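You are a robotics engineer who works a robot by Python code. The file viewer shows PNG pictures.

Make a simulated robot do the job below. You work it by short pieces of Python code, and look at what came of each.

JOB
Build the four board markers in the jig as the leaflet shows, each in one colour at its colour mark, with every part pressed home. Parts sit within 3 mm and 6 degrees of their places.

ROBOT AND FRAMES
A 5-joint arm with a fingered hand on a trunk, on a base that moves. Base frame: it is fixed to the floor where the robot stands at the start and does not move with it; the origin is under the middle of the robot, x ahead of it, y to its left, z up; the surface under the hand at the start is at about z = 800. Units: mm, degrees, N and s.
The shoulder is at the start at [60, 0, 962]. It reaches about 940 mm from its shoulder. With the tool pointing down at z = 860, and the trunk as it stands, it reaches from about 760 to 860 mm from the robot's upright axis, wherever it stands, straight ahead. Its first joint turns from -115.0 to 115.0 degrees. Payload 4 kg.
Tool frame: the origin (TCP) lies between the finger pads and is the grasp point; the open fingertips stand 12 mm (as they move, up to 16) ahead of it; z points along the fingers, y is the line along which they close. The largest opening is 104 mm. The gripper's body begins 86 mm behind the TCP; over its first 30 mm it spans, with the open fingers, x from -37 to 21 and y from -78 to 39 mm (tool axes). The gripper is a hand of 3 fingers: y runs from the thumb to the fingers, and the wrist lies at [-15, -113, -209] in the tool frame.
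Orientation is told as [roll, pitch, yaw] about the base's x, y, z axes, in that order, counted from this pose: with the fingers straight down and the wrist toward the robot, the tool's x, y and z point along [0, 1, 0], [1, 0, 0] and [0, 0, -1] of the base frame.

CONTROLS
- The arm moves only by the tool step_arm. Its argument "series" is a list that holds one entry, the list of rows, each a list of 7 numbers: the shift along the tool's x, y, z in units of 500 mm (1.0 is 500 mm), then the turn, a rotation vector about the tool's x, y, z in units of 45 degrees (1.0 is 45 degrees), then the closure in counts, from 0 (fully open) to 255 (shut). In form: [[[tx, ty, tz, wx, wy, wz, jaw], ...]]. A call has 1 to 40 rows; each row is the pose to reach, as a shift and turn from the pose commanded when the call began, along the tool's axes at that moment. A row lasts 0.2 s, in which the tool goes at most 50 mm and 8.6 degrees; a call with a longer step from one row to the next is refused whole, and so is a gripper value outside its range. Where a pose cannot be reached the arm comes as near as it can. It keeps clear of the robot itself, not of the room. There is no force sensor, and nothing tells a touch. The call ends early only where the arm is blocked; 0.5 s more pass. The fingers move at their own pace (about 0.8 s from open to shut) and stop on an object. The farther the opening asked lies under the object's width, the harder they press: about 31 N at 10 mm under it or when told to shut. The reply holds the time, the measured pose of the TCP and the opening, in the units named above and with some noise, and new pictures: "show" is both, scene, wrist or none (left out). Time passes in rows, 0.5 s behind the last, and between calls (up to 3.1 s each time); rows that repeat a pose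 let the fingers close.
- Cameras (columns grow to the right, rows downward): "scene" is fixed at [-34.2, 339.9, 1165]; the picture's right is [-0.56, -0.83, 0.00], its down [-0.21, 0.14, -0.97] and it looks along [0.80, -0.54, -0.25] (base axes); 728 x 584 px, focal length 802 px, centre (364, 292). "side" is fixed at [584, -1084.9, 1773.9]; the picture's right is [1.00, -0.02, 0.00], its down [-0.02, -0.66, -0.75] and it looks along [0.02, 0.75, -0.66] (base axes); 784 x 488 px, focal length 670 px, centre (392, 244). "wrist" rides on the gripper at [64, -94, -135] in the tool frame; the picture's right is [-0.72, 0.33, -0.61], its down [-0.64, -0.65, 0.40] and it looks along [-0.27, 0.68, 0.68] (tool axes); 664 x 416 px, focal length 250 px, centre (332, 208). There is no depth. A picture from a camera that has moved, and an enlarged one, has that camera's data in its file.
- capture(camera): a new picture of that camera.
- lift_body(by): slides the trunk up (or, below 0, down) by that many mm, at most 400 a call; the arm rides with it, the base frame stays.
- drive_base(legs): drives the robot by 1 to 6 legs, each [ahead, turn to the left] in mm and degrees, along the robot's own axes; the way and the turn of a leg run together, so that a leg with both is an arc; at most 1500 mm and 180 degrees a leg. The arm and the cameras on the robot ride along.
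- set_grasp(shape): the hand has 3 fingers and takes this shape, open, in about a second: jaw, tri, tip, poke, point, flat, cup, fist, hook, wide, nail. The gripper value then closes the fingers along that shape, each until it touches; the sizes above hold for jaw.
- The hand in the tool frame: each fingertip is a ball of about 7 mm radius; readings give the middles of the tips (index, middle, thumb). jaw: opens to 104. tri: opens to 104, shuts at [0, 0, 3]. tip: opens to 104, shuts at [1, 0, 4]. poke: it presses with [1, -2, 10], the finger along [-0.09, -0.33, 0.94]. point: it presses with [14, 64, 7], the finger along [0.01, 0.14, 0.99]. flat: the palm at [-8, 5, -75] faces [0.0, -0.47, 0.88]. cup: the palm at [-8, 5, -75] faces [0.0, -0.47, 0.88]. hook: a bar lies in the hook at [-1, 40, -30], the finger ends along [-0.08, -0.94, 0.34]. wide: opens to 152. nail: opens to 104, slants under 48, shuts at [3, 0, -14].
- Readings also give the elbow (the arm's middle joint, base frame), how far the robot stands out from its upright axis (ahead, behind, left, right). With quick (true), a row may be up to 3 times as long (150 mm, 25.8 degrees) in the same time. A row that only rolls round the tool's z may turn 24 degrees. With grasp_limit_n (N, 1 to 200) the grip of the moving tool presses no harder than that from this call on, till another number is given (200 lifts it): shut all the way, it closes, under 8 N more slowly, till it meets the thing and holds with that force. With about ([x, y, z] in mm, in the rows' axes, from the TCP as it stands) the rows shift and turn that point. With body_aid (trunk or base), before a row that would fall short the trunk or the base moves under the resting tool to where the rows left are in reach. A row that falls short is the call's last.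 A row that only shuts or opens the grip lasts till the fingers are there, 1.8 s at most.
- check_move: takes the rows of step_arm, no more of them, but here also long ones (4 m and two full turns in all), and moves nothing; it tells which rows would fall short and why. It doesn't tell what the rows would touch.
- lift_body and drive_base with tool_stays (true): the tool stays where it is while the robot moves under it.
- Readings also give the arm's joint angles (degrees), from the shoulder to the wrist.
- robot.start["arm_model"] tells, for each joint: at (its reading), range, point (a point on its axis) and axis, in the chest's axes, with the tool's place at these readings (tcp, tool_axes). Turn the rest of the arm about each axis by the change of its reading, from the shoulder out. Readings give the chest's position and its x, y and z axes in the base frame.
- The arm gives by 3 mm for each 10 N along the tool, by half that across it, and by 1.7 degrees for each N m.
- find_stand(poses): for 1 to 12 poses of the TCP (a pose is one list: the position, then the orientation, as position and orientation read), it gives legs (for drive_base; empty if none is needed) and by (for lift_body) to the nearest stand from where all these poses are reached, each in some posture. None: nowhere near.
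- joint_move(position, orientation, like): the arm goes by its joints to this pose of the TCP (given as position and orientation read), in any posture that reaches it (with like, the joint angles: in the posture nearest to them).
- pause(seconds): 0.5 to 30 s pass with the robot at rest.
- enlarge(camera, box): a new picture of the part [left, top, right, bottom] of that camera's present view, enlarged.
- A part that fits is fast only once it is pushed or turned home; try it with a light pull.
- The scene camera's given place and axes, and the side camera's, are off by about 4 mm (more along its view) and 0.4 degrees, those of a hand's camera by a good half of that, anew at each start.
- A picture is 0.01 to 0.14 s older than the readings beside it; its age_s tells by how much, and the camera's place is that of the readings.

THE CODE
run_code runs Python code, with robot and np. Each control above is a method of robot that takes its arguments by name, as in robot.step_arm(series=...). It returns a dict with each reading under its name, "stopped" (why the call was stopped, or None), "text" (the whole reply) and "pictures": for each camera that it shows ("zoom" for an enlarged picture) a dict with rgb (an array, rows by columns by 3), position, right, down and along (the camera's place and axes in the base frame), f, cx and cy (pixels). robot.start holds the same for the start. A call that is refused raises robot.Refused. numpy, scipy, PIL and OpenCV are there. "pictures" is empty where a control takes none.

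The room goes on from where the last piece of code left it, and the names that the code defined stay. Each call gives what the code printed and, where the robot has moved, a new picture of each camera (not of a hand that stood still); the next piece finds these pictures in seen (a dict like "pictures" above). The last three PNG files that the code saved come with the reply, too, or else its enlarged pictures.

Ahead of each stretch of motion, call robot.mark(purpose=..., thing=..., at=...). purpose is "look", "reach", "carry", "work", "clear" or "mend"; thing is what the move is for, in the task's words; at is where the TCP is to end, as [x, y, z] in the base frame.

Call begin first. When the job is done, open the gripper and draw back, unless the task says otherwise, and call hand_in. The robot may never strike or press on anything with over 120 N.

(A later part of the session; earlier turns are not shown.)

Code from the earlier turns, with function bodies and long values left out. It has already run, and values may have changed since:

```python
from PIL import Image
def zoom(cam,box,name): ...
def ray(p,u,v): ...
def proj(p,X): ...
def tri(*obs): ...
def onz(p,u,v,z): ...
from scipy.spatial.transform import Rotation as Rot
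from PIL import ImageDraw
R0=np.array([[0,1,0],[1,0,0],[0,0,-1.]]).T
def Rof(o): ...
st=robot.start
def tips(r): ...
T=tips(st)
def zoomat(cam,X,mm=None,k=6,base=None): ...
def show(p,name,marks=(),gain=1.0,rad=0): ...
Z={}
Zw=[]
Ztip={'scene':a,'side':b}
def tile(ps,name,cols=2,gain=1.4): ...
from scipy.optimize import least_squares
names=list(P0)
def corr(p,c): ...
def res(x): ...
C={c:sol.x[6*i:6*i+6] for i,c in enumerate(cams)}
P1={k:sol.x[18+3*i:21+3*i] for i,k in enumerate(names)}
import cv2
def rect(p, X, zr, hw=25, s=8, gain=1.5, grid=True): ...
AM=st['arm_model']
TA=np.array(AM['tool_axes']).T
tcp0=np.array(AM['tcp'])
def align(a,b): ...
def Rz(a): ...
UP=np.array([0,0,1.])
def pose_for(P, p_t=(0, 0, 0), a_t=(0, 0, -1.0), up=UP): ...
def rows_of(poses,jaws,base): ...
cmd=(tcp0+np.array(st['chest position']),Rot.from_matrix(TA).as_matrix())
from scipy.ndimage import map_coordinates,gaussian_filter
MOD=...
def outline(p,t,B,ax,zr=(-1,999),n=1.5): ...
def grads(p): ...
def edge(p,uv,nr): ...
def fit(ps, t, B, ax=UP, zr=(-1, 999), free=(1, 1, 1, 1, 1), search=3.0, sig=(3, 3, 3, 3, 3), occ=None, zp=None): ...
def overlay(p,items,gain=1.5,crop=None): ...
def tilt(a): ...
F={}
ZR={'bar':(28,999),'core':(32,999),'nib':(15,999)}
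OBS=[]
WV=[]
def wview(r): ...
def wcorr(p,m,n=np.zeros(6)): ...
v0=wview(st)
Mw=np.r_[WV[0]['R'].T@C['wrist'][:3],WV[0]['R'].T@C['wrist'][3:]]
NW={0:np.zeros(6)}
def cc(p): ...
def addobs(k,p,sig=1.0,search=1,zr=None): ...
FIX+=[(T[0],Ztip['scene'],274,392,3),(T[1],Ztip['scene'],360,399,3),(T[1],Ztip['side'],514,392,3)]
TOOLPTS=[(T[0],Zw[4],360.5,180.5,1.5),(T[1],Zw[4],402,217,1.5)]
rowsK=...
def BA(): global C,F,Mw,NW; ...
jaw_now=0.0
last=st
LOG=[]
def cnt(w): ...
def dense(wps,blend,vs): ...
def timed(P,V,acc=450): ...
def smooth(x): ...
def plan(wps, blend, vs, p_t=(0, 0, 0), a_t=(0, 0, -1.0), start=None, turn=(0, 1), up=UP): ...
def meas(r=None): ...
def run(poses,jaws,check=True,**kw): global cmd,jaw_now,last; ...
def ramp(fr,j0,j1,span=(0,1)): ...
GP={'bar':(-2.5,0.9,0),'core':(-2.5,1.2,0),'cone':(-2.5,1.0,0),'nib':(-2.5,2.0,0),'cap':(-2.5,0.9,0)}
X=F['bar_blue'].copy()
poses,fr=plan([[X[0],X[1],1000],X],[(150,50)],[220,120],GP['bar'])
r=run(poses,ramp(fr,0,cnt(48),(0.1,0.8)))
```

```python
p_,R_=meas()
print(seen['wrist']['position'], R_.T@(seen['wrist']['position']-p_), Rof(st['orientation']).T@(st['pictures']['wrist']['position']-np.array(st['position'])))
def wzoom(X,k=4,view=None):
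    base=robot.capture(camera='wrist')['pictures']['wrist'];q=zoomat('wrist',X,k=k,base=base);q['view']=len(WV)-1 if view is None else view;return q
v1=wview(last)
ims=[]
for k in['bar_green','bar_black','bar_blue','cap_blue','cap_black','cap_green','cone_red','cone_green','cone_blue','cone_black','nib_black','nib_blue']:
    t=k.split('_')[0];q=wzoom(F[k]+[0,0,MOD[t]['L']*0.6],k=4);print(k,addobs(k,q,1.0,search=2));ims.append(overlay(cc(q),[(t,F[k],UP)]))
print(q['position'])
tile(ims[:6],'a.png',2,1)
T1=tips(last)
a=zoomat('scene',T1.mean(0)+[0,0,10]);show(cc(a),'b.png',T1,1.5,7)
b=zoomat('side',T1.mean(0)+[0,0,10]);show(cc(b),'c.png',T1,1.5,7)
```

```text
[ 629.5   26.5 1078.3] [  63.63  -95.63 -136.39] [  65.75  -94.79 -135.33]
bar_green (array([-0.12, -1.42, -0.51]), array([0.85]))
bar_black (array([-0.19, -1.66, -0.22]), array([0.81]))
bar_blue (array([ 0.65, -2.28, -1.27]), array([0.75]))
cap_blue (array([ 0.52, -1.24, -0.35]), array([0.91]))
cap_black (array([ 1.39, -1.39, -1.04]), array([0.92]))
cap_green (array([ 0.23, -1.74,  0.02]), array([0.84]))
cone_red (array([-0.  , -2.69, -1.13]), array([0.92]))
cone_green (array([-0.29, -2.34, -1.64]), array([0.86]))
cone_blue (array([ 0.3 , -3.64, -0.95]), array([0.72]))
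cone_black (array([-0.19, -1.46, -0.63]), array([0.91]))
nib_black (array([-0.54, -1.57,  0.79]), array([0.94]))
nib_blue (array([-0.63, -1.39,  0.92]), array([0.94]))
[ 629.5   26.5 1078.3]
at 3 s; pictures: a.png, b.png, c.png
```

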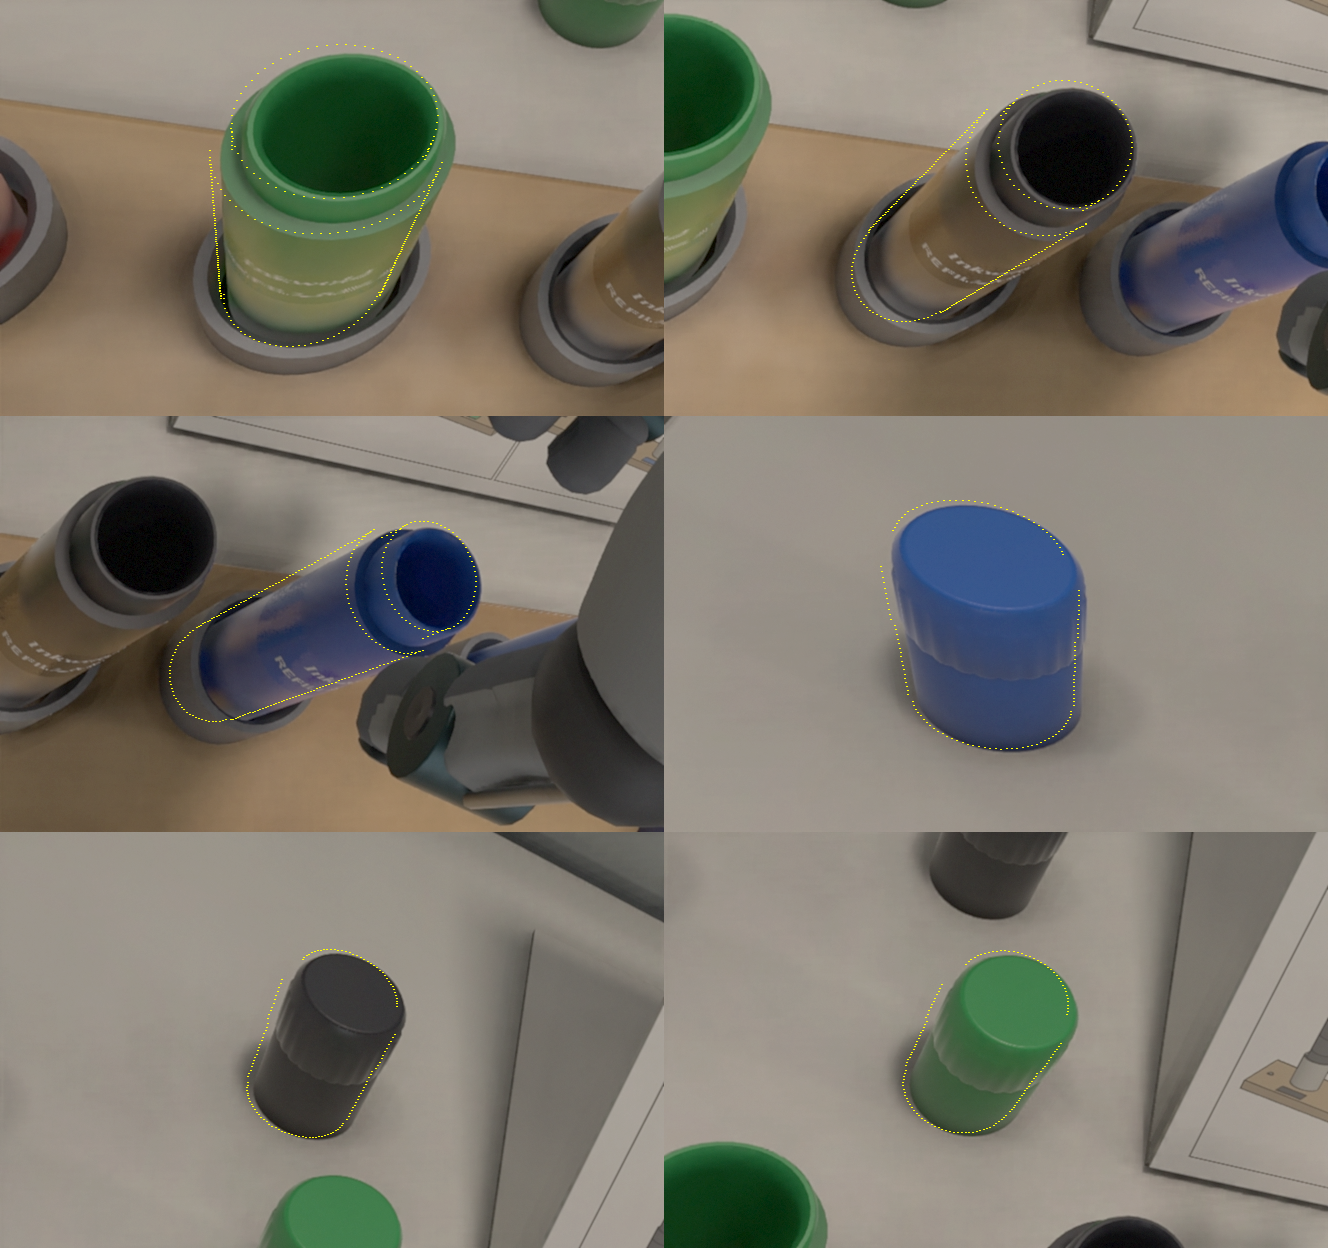

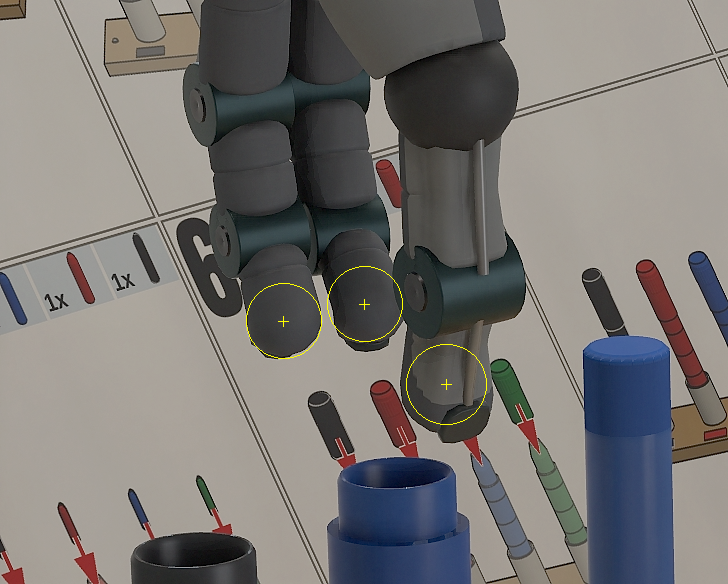

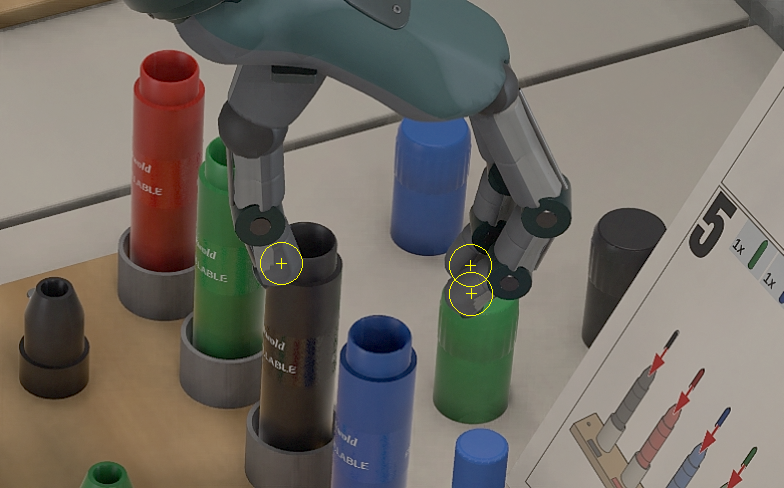

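```python
def camR(p): return np.array([p['right'],p['down'],p['along']]).T
A0=Rof(st['orientation']).T@camR(st['pictures']['wrist']);A1=R_.T@camR(seen['wrist'])
print(np.round(A0.T,4).tolist(),np.round(A1.T,4).tolist(),np.degrees(Rot.from_matrix(A1@A0.T).as_rotvec()))
def FK(q,chest):
    R=np.eye(3);t=np.zeros(3)
    for i in range(7):
        ax=np.array(AM['axis'][i])
        if not ax.any():continue
        Ri=Rot.from_rotvec(ax/np.linalg.norm(ax)*np.radians(q[i]-AM['at'][i])).as_matrix();pt=np.array(AM['point'][i]);t=t+R@(pt-Ri@pt);R=R@Ri
    return R@tcp0+t+chest,R@TA
pf,Rf=FK(last['joint angles'],np.array(last['chest position']));print(pf,cmd[0],np.degrees(Rot.from_matrix(Rf@cmd[1].T).as_rotvec()))
print('cam in cmd frame',cmd[1].T@(seen['wrist']['position']-cmd[0]),TA.T@(st['pictures']['wrist']['position']-tcp0-st['chest position']))
print(np.degrees(Rot.from_matrix((cmd[1].T@camR(seen['wrist']))@(TA.T@camR(st['pictures']['wrist'])).T).as_rotvec()))
print(robot.check_move(series=[[[0,0,0,0,0,0,jaw_now]]])['text'])
BA()
```

```text
[[-0.7204, 0.324, -0.6133], [-0.6388, -0.6543, 0.4047], [-0.2701, 0.6834, 0.6782]] [[-0.7194, 0.3249, -0.6139], [-0.6406, -0.652, 0.4056], [-0.2684, 0.6851, 0.6772]] [-0.09 -0.01 -0.15]
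[717.56 -45.64 941.88] [719.02 -47.52 942.  ] [ 0.13  0.09 -0.02]
cam in cmd frame [  65.2   -96.13 -136.3 ] [  65.22  -94.68 -135.85]
[0.2  0.09 0.03]
every row is in reach
fingertips at the last pose, as now bent (base frame): [[750.0, -44.0, 938.0], [749.0, -61.0, 939.0], [687.0, -44.0, 939.0]]
rms 0.3665276689531793 {'scene': array([ 7.45, -3.18, -2.32,  0.35, -0.08, -0.22]), 'side': array([-1.36,  3.17,  1.52, -0.1 ,  0.01,  0.18])} [-1.6   1.13  1.56 -0.   -0.01 -0.08] {0: array([-0.11, -0.36,  0.18, -0.03, -0.01, -0.  ]), 1: array([ 0.12,  0.49, -0.13,  0.03,  0.02,  0.03])}
bar_red [657.19 101.14 807.63] [ 0.53 -1.26  0.16]
bar_green [678.11  50.27 807.63] [ 0.46 -1.3   0.16]
bar_black [699.1   -0.47 807.62] [ 0.38 -1.22  0.16]
bar_blue [720.24 -51.29 807.62] [ 0.57 -1.2   0.15]
core_blue [ 746.95 -115.91  807.94] [ 0.34 -0.98  0.16]
core_black [ 767.91 -166.72  807.93] [ 0.34 -1.05  0.15]
core_green [ 788.89 -217.53  807.93] [ 0.3  -0.98  0.16]
core_red [ 809.98 -268.38  807.93] [ 0.3  -0.97  0.15]
cone_black [614.71  52.45 807.82] [ 0.76 -1.33  0.18]
cone_green [630.23 -48.86 807.82] [ 0.64 -1.19  0.19]
cone_red [675.63 -91.2  807.81] [ 0.54 -1.18  0.2 ]
cone_blue [ 735.94 -212.32  807.82] [ 0.37 -0.98  0.2 ]
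nib_black [ 663.85 -150.17  808.17] [ 0.4  -0.94  0.22]
nib_blue [ 684.88 -200.98  808.15] [ 0.41 -0.94  0.21]
nib_red [ 705.95 -251.83  808.17] [ 0.39 -0.89  0.21]
nib_green [ 726.9  -302.64  808.17] [ 0.39 -0.9   0.21]
cap_blue [761.43 144.43 799.96] [ 0.67 -1.44  0.2 ]
cap_black [828.11  80.53 799.95] [ 0.64 -1.42  0.19]
cap_green [768.59  45.55 799.96] [ 0.57 -1.4   0.2 ]
cap_red [452.43 -28.79 799.95] [ 0.78 -1.09  0.19]
jig_black [ 512.21 -128.84  812.57] [ 0.49 -0.8   0.23]
jig_red [ 541.02 -198.19  812.55] [ 0.65 -0.94  0.2 ]
jig_blue [ 569.6  -267.44  812.55] [ 0.55 -0.82  0.2 ]
jig_green [ 598.24 -336.73  812.55] [ 0.5  -0.76  0.2 ]
at 3 s; pictures: scene, wrist, side
```

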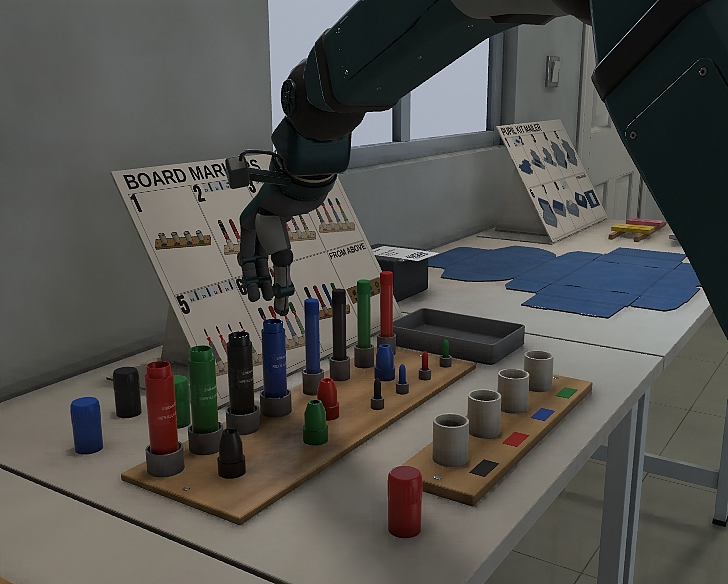

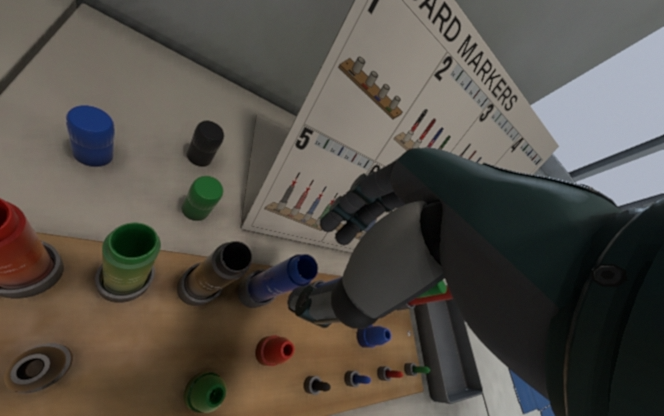

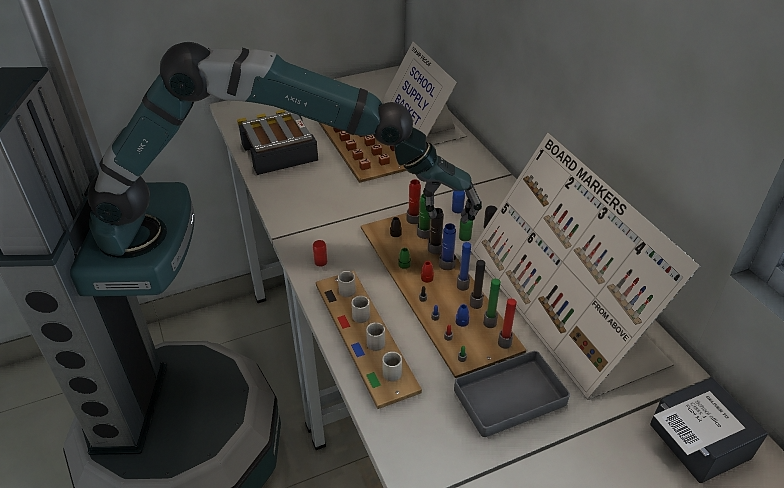

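```python
KP=np.diag([.5,.5,.5,.2,.2,.2])**2;Kp=tcp0+np.array(st['chest position'])
def est(r=None):
    r=r or last;p,R=meas(r);pf,Rf=FK(r['joint angles'],np.array(r['chest position']))
    return (p+pf)/2,Rot.from_rotvec(Rot.from_matrix(Rf@R.T).as_rotvec()*0.5).as_matrix()@R
def sync():
    # in free air: refine the belief of the commanded pose by the readings
    global KP,Kp,cmd
    d=cmd[0]-Kp;A=np.eye(6);A[:3,3:]=-np.radians(1)*np.array([[0,-d[2],d[1]],[d[2],0,-d[0]],[-d[1],d[0],0]])
    KP=A@KP@A.T+np.diag([.25,.25,.25,.03,.03,.03])**2;p,R=est()
    y=np.r_[p-cmd[0],np.degrees(Rot.from_matrix(R@cmd[1].T).as_rotvec())];K=KP@np.linalg.inv(KP+np.diag([.5,.5,.5,.15,.15,.15])**2);x=K@y;KP=(np.eye(6)-K)@KP
    cmd=(cmd[0]+x[:3],Rot.from_rotvec(np.radians(x[3:])).as_matrix()@cmd[1]);Kp=cmd[0].copy();print('sync',y,'->',x)
sync()
X=F['bar_blue'].copy();X[2]=896.5
poses,fr=plan([[X[0],X[1],925],X],[10],[100,80],GP['bar'],turn=(0,0.5))
robot.mark(purpose='reach',thing='blue barrel',at=[float(v) for v in poses[-1][0]])
r=run(poses+[poses[-1]],[jaw_now]*len(poses)+[255])
def look(t,B,ax=UP,zc=None,k=(5,6)):
    zc=MOD[t]['L']/2 if zc is None else zc
    return [cc(zoomat(c,np.array(B)+np.array(ax)*zc,k=kk)) for c,kk in zip(('scene','side'),k)]
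ps=look('bar',F['bar_blue'],zc=65,k=(4,6));b,a_,q=fit(ps,'bar',F['bar_blue'],zr=(25,80));print(b,tilt(a_),q)
tile([overlay(p,[('bar',b,a_)]) for p in ps],'a.png',2,1)
p_,R_=est();print('in tool',R_.T@(b-p_),R_.T@a_, R_.T@(b+a_*86-p_))
```

```text
sync [-1.29  1.85 -0.41  0.13  0.19 -0.04] -> [-1.1   1.2  -0.23  0.08  0.16  0.12]
t=5.7 rows=5 pos=[719.9 -48.3 895.1] err=[ 0.31  0.42 -1.4 ] rot=[ 0.02  0.2  -0.06] w=21.2 tips=[[5.6, 15.3, 2.5], [-11.3, 17.1, 2.7], [0.7, -14.6, 2.3]] chest=[0.1, 0.1, 961.9] stopped=None
[718.59 -51.06 807.63] [ 0.81 -1.19] [0.94 0.81]
in tool [-2.92 -0.55 87.39] [-0.02  0.01 -1.  ] [-4.58  0.53  1.42]
at 6 s; pictures: scene, wrist, side, a.png
```

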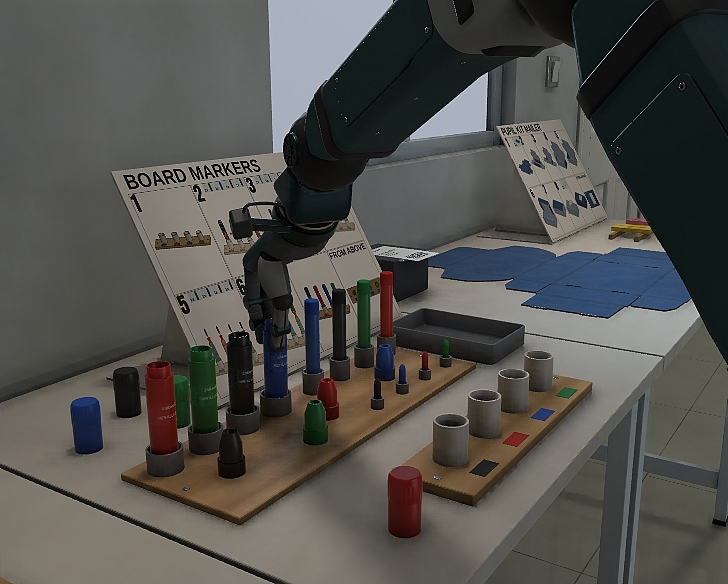

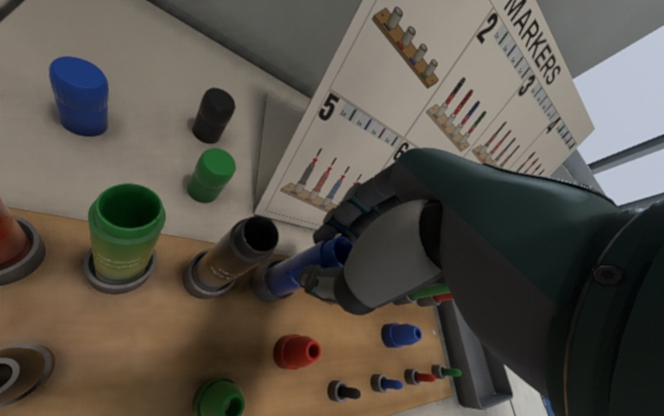

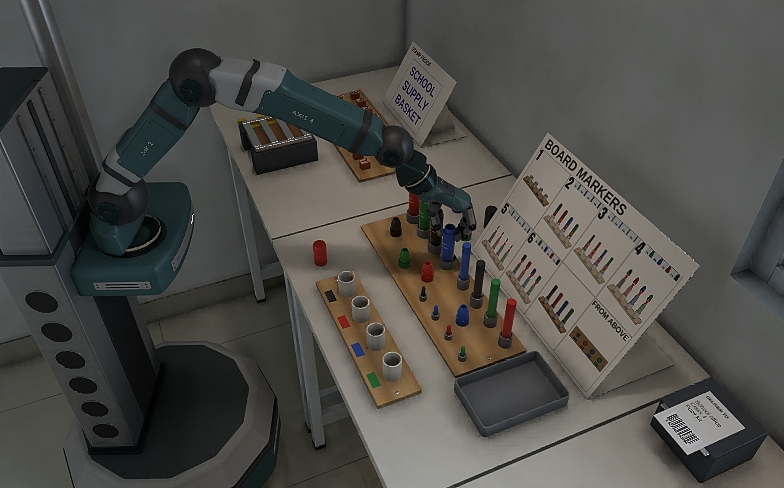

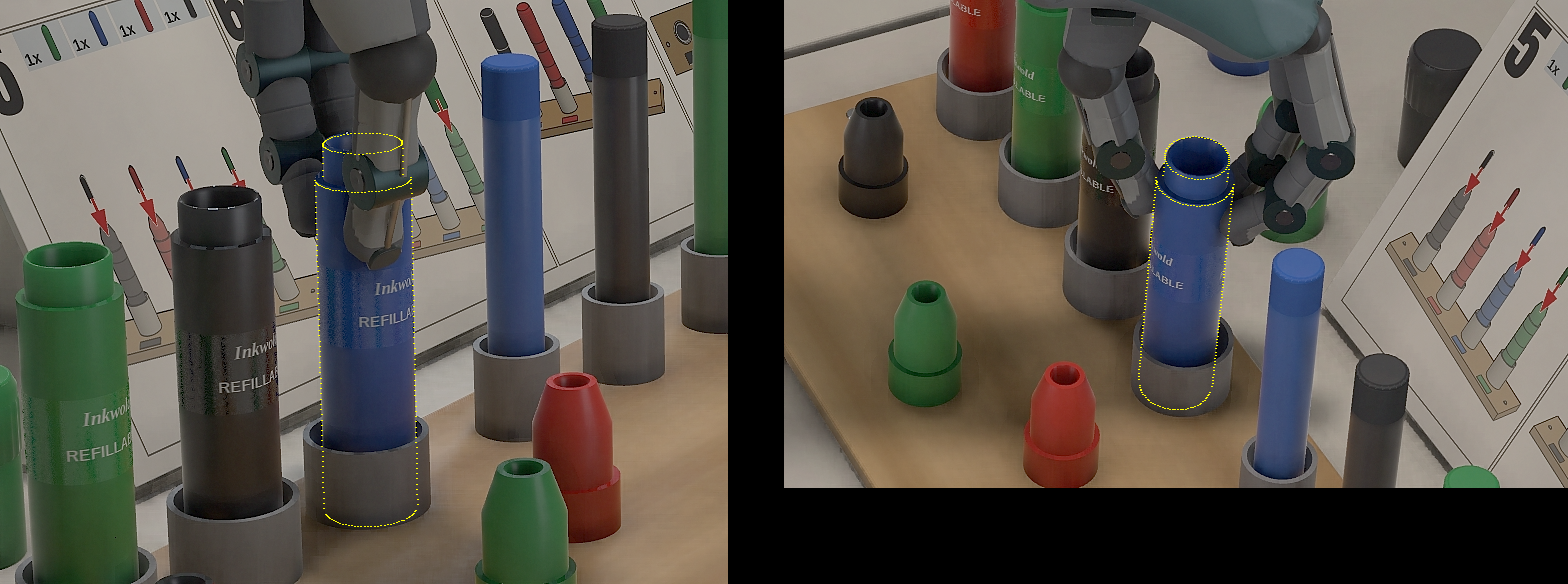

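```python
GP['bar']=(-4.2,0.6,0)
held=(R_.T@(b-p_),R_.T@a_)
def occ_hand(p,P):
    # outline points hidden by the fingers (rough capsules)
    pp,RR=est();Tt=np.array(last['fingertips']);o=p['position'];m=np.zeros(len(P),bool);D=P-o;Ln=np.linalg.norm(D,axis=1);D=D/Ln[:,None]
    for i,tp in enumerate(Tt):
        sg=1 if i<2 else -1
        for off,rad in[((0,0,0),9),((0,5,-7),9),((0,10,-14),11),((0,14,-25),11),((0,16,-36),11),((0,16,-50),14)]:
            c=pp+RR@(tp+np.array(off)*[1,sg*(1 if i<2 else .6),1]);s=(c-o)@D.T;dist=np.linalg.norm(o+D*s[:,None]-c,axis=1);m|=(dist<rad)&(s<Ln+8)
    return m
def carry(dest,zt,thing,lift_v=90,pre=(),blend=((35,90),(70,15))):
    X0=cmd[0]+cmd[1]@held[0];dest=np.array(dest,float)
    poses,fr=plan([[X0[0],X0[1],zt],[dest[0],dest[1],zt],dest],blend,[lift_v,230,100],held[0],held[1],turn=(0.2,0.8))
    robot.mark(purpose='carry',thing=thing,at=[float(v) for v in poses[-1][0]])
    return run(poses,255)
def seeheld(t,zc=None,k=(4,6),search=4,name='a.png',extra=(),zr=(-1,999),sig=(3,3,1.5,3,3)):
    global held
    p_,R_=est();B=p_+R_@held[0];ax=R_@held[1];ps=look(t,B,ax,zc,k)
    b,a_,q=fit(ps,t,B,ax,zr=zr,search=search,occ=occ_hand,sig=sig,zp=float(held[0][2]-3))
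    print('held foot',b,'tilt',tilt(a_),'q',q,'moved in hand',b-B,tilt(a_)-tilt(ax))
    tile([overlay(p,[(t,b,a_)]+list(extra)) for p in ps],name,2,1)
    held=(R_.T@(b-p_),R_.T@a_);print('in tool',held[0],tilt(-held[1]),'at grip',held[0]+held[1]*(held[0][2]-3))
    return b,a_,ps
J=F['jig_blue']
carry([J[0],J[1],863],890,'blue barrel');sync()
b,a_,ps=seeheld('bar',zc=35,extra=[('jig',J,UP)]);print('off',b-J)
```

```text
t=8.7 rows=13 pos=[ 569.8 -263.9  948.5] err=[-1.41 -0.81 -1.82] rot=[-0.21 -0.2   0.09] w=15.3 tips=[[8.7, 12.0, 3.4], [-11.9, 16.8, 3.3], [-0.3, -15.0, 1.9]] chest=[0.0, -0.0, 961.9] stopped=None
sync [-0.96 -0.69 -1.44 -0.19 -0.2   0.05] -> [-0.4  -0.33 -0.71 -0.05 -0.11  0.01]
held foot [ 570.21 -266.72  863.04] tilt [-0.25 -2.13] q [0.69 0.74] moved in hand [1.27 1.7  1.48] [-0.05 -2.32]
in tool [-0.86 -0.17 85.88] [ 3.2  -1.74] at grip [-5.48  2.35  3.17]
off [ 0.62  0.72 50.49]
at 9 s; pictures: scene, wrist, side, a.png
```

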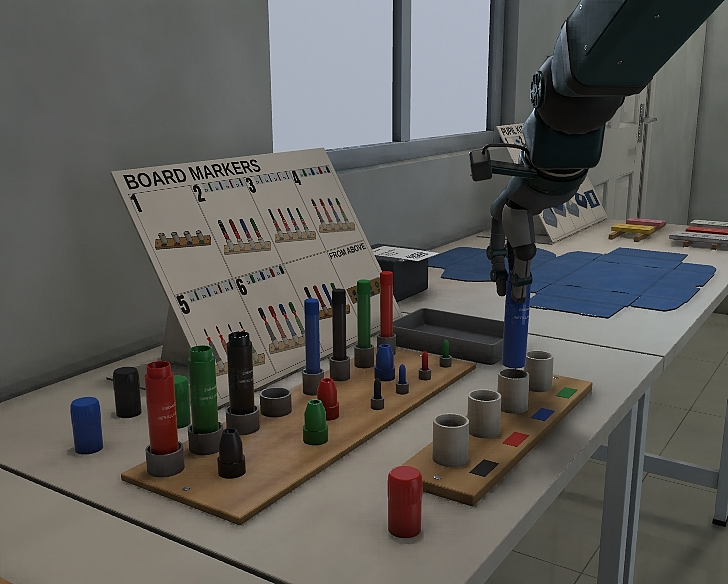

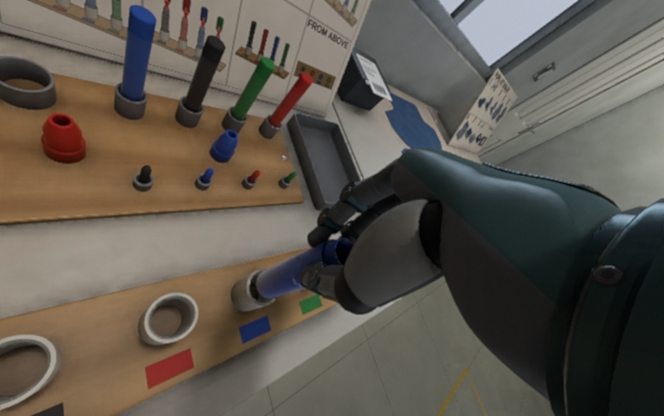

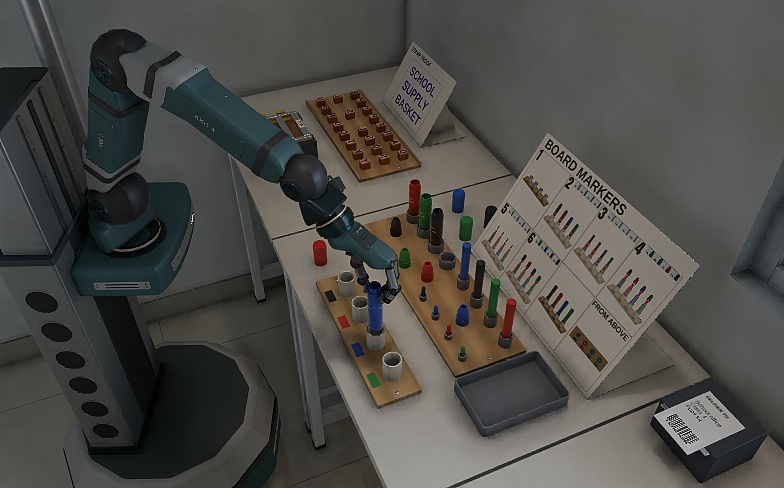

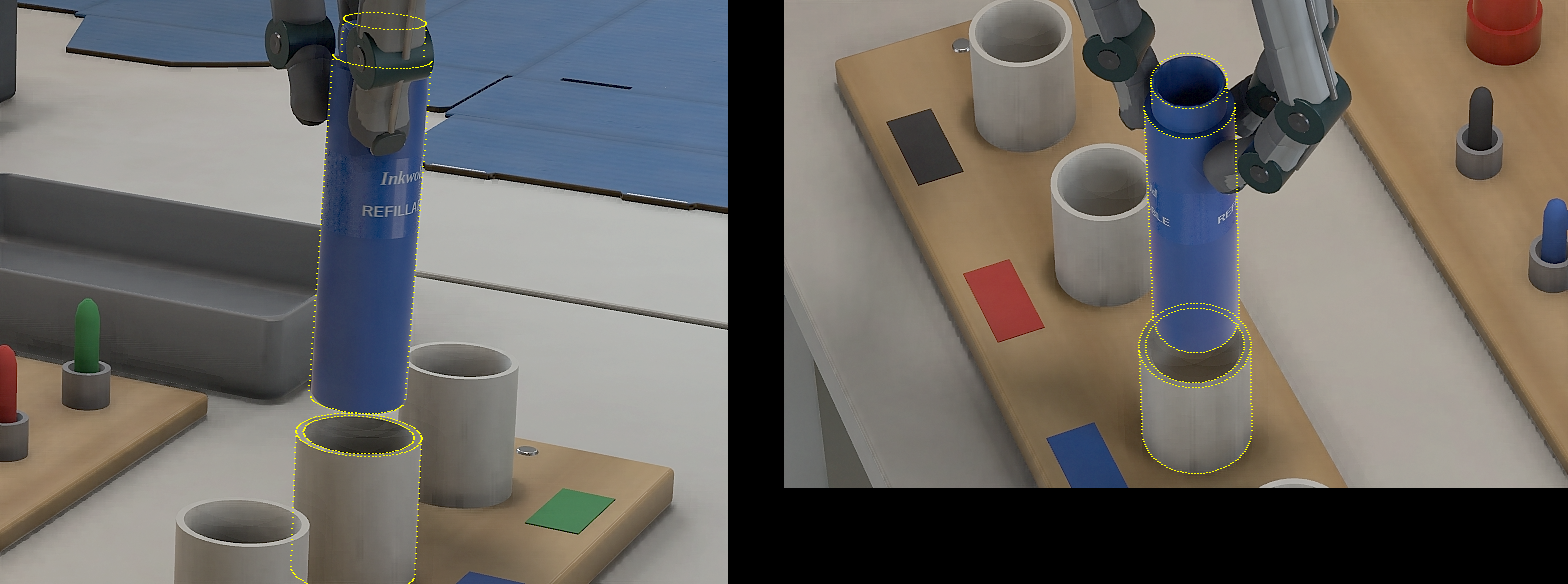

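```python
def insert(b,a_,seat,zin,over,thing,v=45,up=UP,hold=1):
    # b,a_: foot and axis as seen; seat: foot's place when home; zin: height over the seat at which it must be lined up
    pc,Rc=cmd;p_t=Rc.T@(b-pc);a_t=Rc.T@a_;seat=np.array(seat,float);up=np.array(up,float)
    w1=seat+up*zin;w2=seat-up*over;l1=np.linalg.norm(w1-b);tot=l1+zin+over
    poses,fr=plan([w1,w2],[1.5],[22,v],p_t,a_t,turn=(0,l1/tot),up=up)
    robot.mark(purpose='work',thing=thing,at=[float(x) for x in poses[-1][0]])
    return run(poses+[poses[-1]]*(hold-1),255)
insert(b,a_,J,43,3,'blue barrel')
ps=look('bar',J,zc=65,k=(4,6));b,a_,q=fit(ps,'bar',J,zr=(45,999),occ=occ_hand);print(b-J,tilt(a_),q)
tile([overlay(p,[('bar',b,a_)]) for p in ps],'a.png',2,1)
p_,R_=est();print('in tool',R_.T@(b-p_),tilt(-R_.T@a_))
```

```text
t=10.8 rows=8 pos=[ 573.1 -262.4  903.8] err=[ 2.85 -1.53  7.87] rot=[-0.43 -0.47  0.21] w=4.1 tips=[[6.3, 9.0, 3.6], [-10.3, 6.7, 0.8], [2.3, 3.5, -1.9]] chest=[0.6, 0.4, 960.7] stopped=None
[4.09 3.63 1.72] [-8.72 -5.48] [0.35 0.29]
in tool [ 3.91 -3.42 88.93] [11.92  3.44]
at 11 s; pictures: scene, wrist, side, a.png
```

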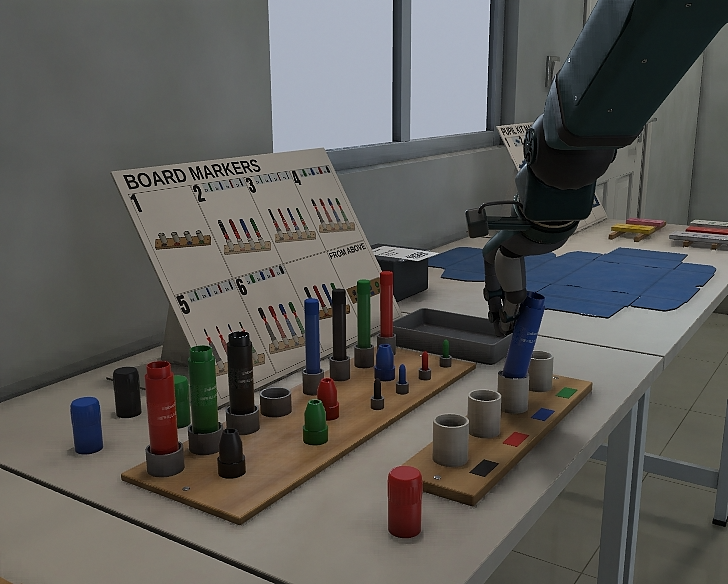

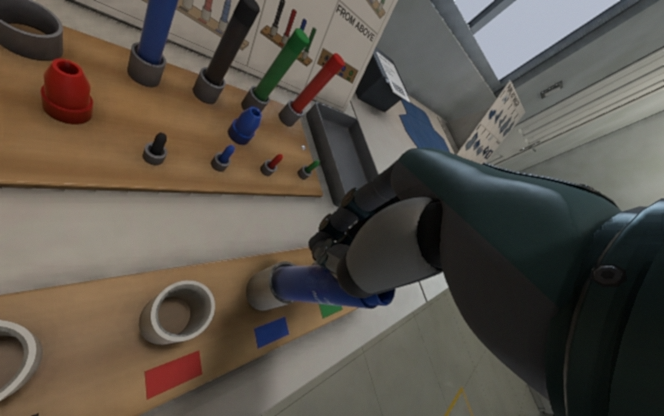

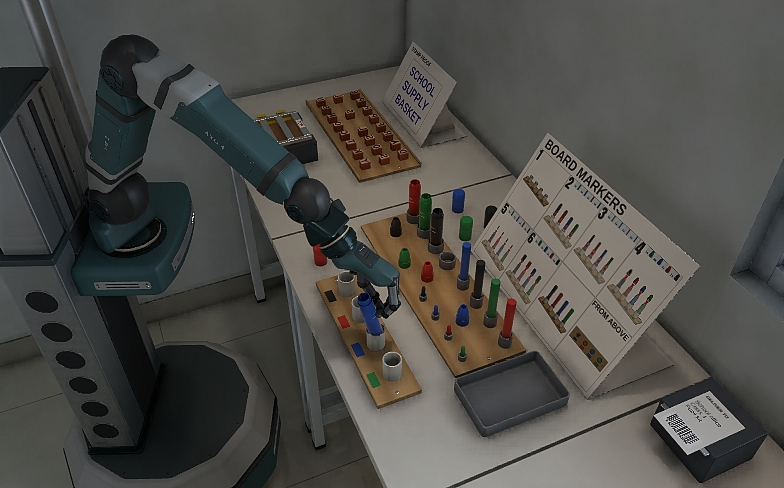

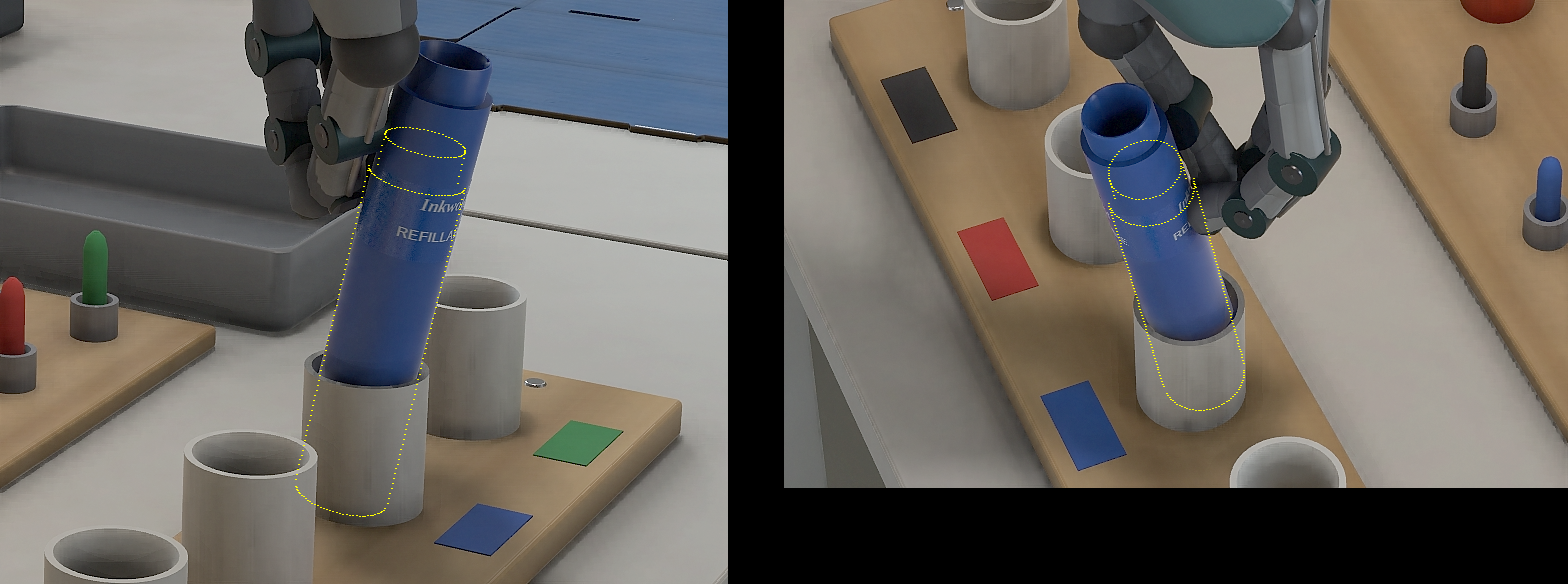

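```python
top=tri((ps[0],451,56),(ps[1],1116-784,109));print(top)
ax=np.array([np.tan(np.radians(-9)),np.tan(np.radians(-6)),1]);ax/=np.linalg.norm(ax)
b,a_,q=fit(ps,'bar',top[0]-ax*106,ax,zr=(25,999),occ=occ_hand,search=2);print(b,b-J,tilt(a_),q)
p_,R_=est()
for h in(0,40,60,80,96,106):print(h,R_.T@(b+a_*h-p_))
w=wzoom(b+a_*70,k=3);w['view']=wview(last)
tile([overlay(p,[('bar',b,a_)]) for p in ps]+[overlay(cc(w),[('bar',b,a_)])],'a.png',2,1)
print(last['text'])
```

```text
(array([ 550.11, -273.82,  944.39]), np.float64(0.058858143222116424))
[ 571.2  -266.96  840.97] [ 1.61  0.48 28.41] [-11.6   -4.28] [0.68 0.73]
0 [-1.5  -3.33 62.48]
40 [-9.64 -7.79 23.57]
60 [-13.71 -10.02   4.12]
80 [-17.78 -12.25 -15.33]
96 [-21.03 -14.03 -30.9 ]
106 [-23.07 -15.14 -40.62]
time_s: 10.8
position: [573.1, -262.4, 903.8]
orientation: [-3.3, -2.2, -24.1]
width: 4.1
shape: jaw
fingertips: [[6.3, 9.0, 3.6], [-10.3, 6.7, 0.8], [2.3, 3.5, -1.9]]
joint angles: [28.3, 17.9, 0.0, 105.6, 0.0, 17.0, -5.1]
elbow: [179.6, -64.6, 1271.9]
joints allow a turn about the tool's z of: [0.0, 0.0]
trunk travel left (down, up): [-475.0, 515.0]
robot x, y, heading: [-0.4, 0.2, -0.0]
stands out: [618.0, 286.0, 326.0, 326.0]
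chest position: [0.6, 0.4, 960.7]
chest axes: [[1.0, 0.0006, -0.0009], [-0.0006, 1.0, -0.0007], [0.0009, 0.0007, 1.0]]
at 11 s; pictures: a.png
```

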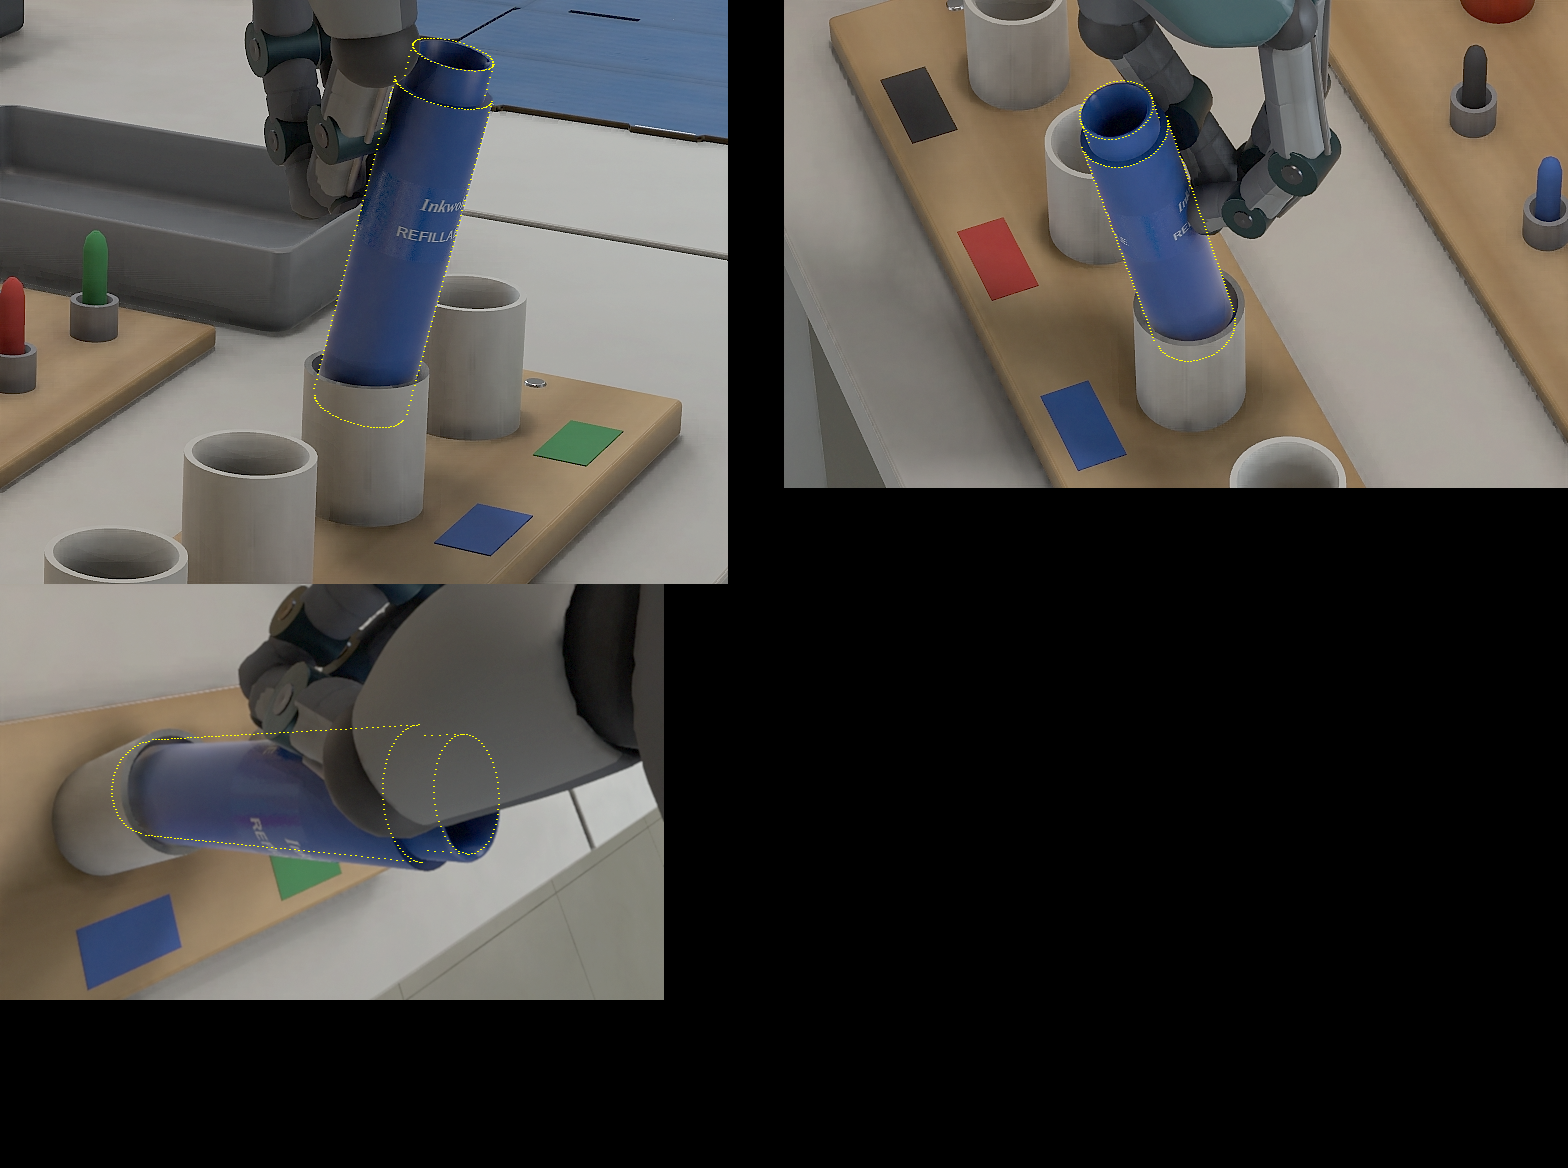

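```python
p_,R_=est()
poses,fr=plan([p_+[2,0.8,0],p_+[12,4.5,1]],[3],[25,30],turn=(0.3,1))
robot.mark(purpose='mend',thing='blue barrel',at=[float(v) for v in poses[-1][0]])
run(poses,255,grasp_limit_n=10);sync()
ps=look('bar',J,zc=75,k=(4,6));tile(ps,'a.png')
```

```text
t=12.2 rows=4 pos=[ 588.  -259.3  905.6] err=[ 1.96 -1.12  1.26] rot=[ 0.    0.   -0.08] w=0.2 tips=[[7.4, 7.5, 3.8], [-11.0, 2.9, 2.5], [1.4, -0.9, 1.4]] chest=[0.1, -0.1, 961.0] stopped=None
sync [ 1.66 -0.72  0.13  0.08  0.02 -0.1 ] -> [ 0.7  -0.3   0.05  0.01 -0.02 -0.01]
at 12 s; pictures: scene, wrist, side, a.png
```

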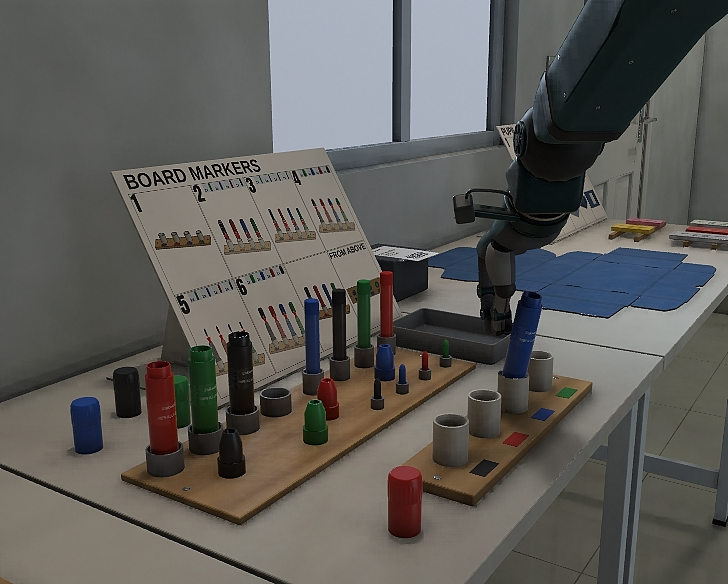

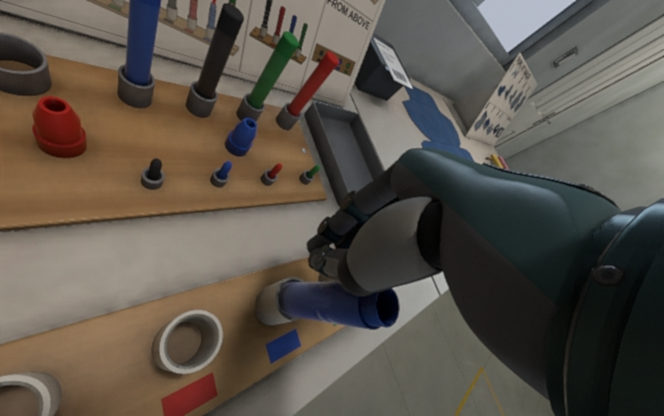

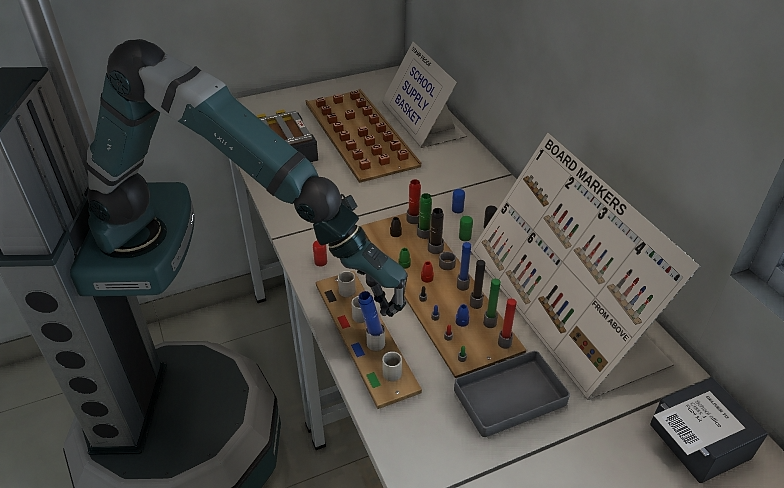

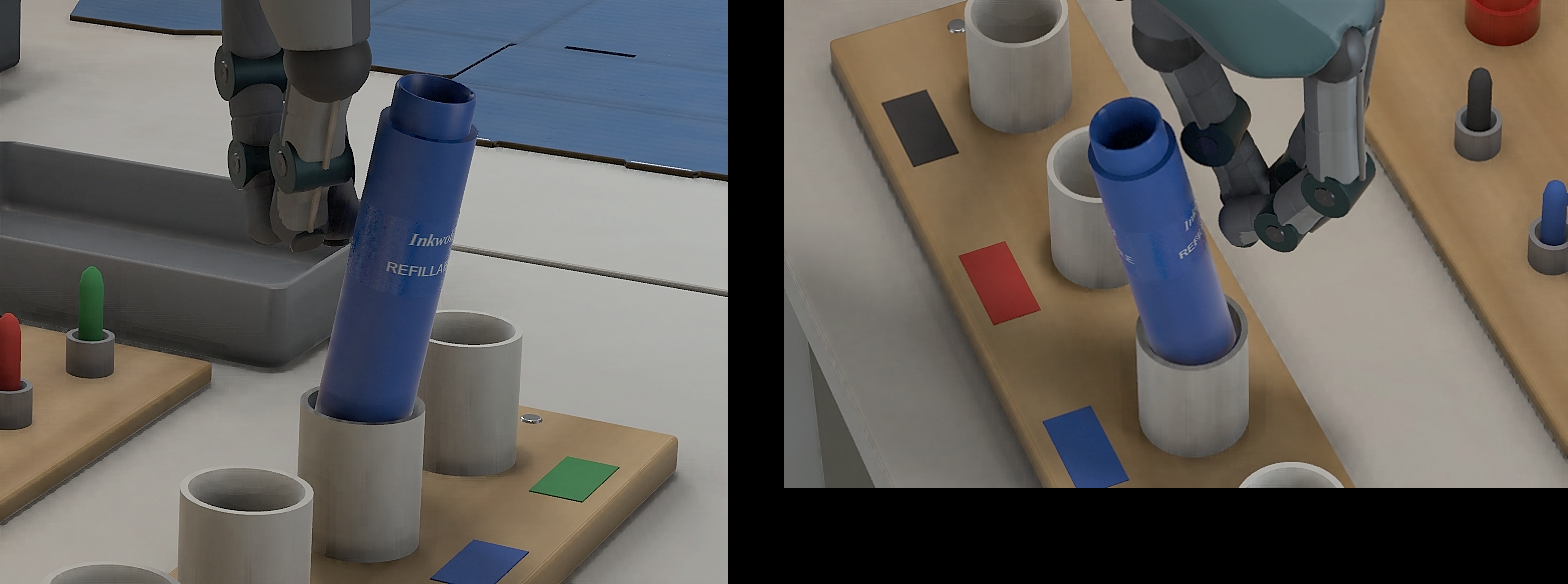

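```python
b,a_,q=fit(ps,'bar',b,a_,zr=(18,999),occ=occ_hand,search=3);print(b,b-J,tilt(a_),q)
GP['bar']=(-1.3,0.6,0)
G=b+a_*89
pg,Rg=pose_for(G,GP['bar'],up=a_);print(pg,Rot.from_matrix(Rg@R0.T).as_euler('xyz',degrees=True))
X0=cmd[0]+cmd[1]@np.array(GP['bar']);print(Rg.T@(X0-G))
ex,ey=Rg[:,0],Rg[:,1]
poses,fr=plan([X0+ex*12+a_*10,G+ex*36,G],[10,12],[50,50,50],GP['bar'],up=a_,turn=(0.1,0.7))
jw=ramp(fr,255,cnt(54),(0.05,0.3))
for (p,R),j in zip(poses,jw): print(R.T@(b+a_*86-p),R.T@(b+a_*106-p),round(104*(1-j/255)))
print(robot.check_move(series=rows_of(poses,jw,cmd))['text'])
```

```text
[ 570.9  -267.1   841.25] [ 1.3   0.34 28.7 ] [-10.55  -2.51] [0.76 0.66]
[ 555.16 -269.55  928.83] [  8.67  -6.32 -40.81]
[24.91 14.14 30.13]
[-29.8  -22.82 -16.26] [-32.23 -25.62 -35.92] 10
[-34.77 -20.27  -9.23] [-36.9  -22.72 -28.97] 40
[-36.55 -12.65  -3.64] [-37.94 -14.26 -23.52] 54
[-34.46  -4.74   1.33] [-35.05  -5.41 -18.65] 54
[-26.11  -0.75   3.06] [-26.17  -0.81 -16.94] 54
[-16.54   0.12   3.  ] [-16.54   0.12 -17.  ] 54
[-6.94  0.53  3.  ] [ -6.94   0.53 -17.  ] 54
[-1.3  0.6  3. ] [ -1.3   0.6 -17. ] 54
every row is in reach
fingertips at the last pose, as now bent (base frame): [[566.0, -269.0, 927.0], [551.0, -280.0, 925.0], [556.0, -268.0, 928.0]]
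at 12 s; pictures: scene, wrist, side
```

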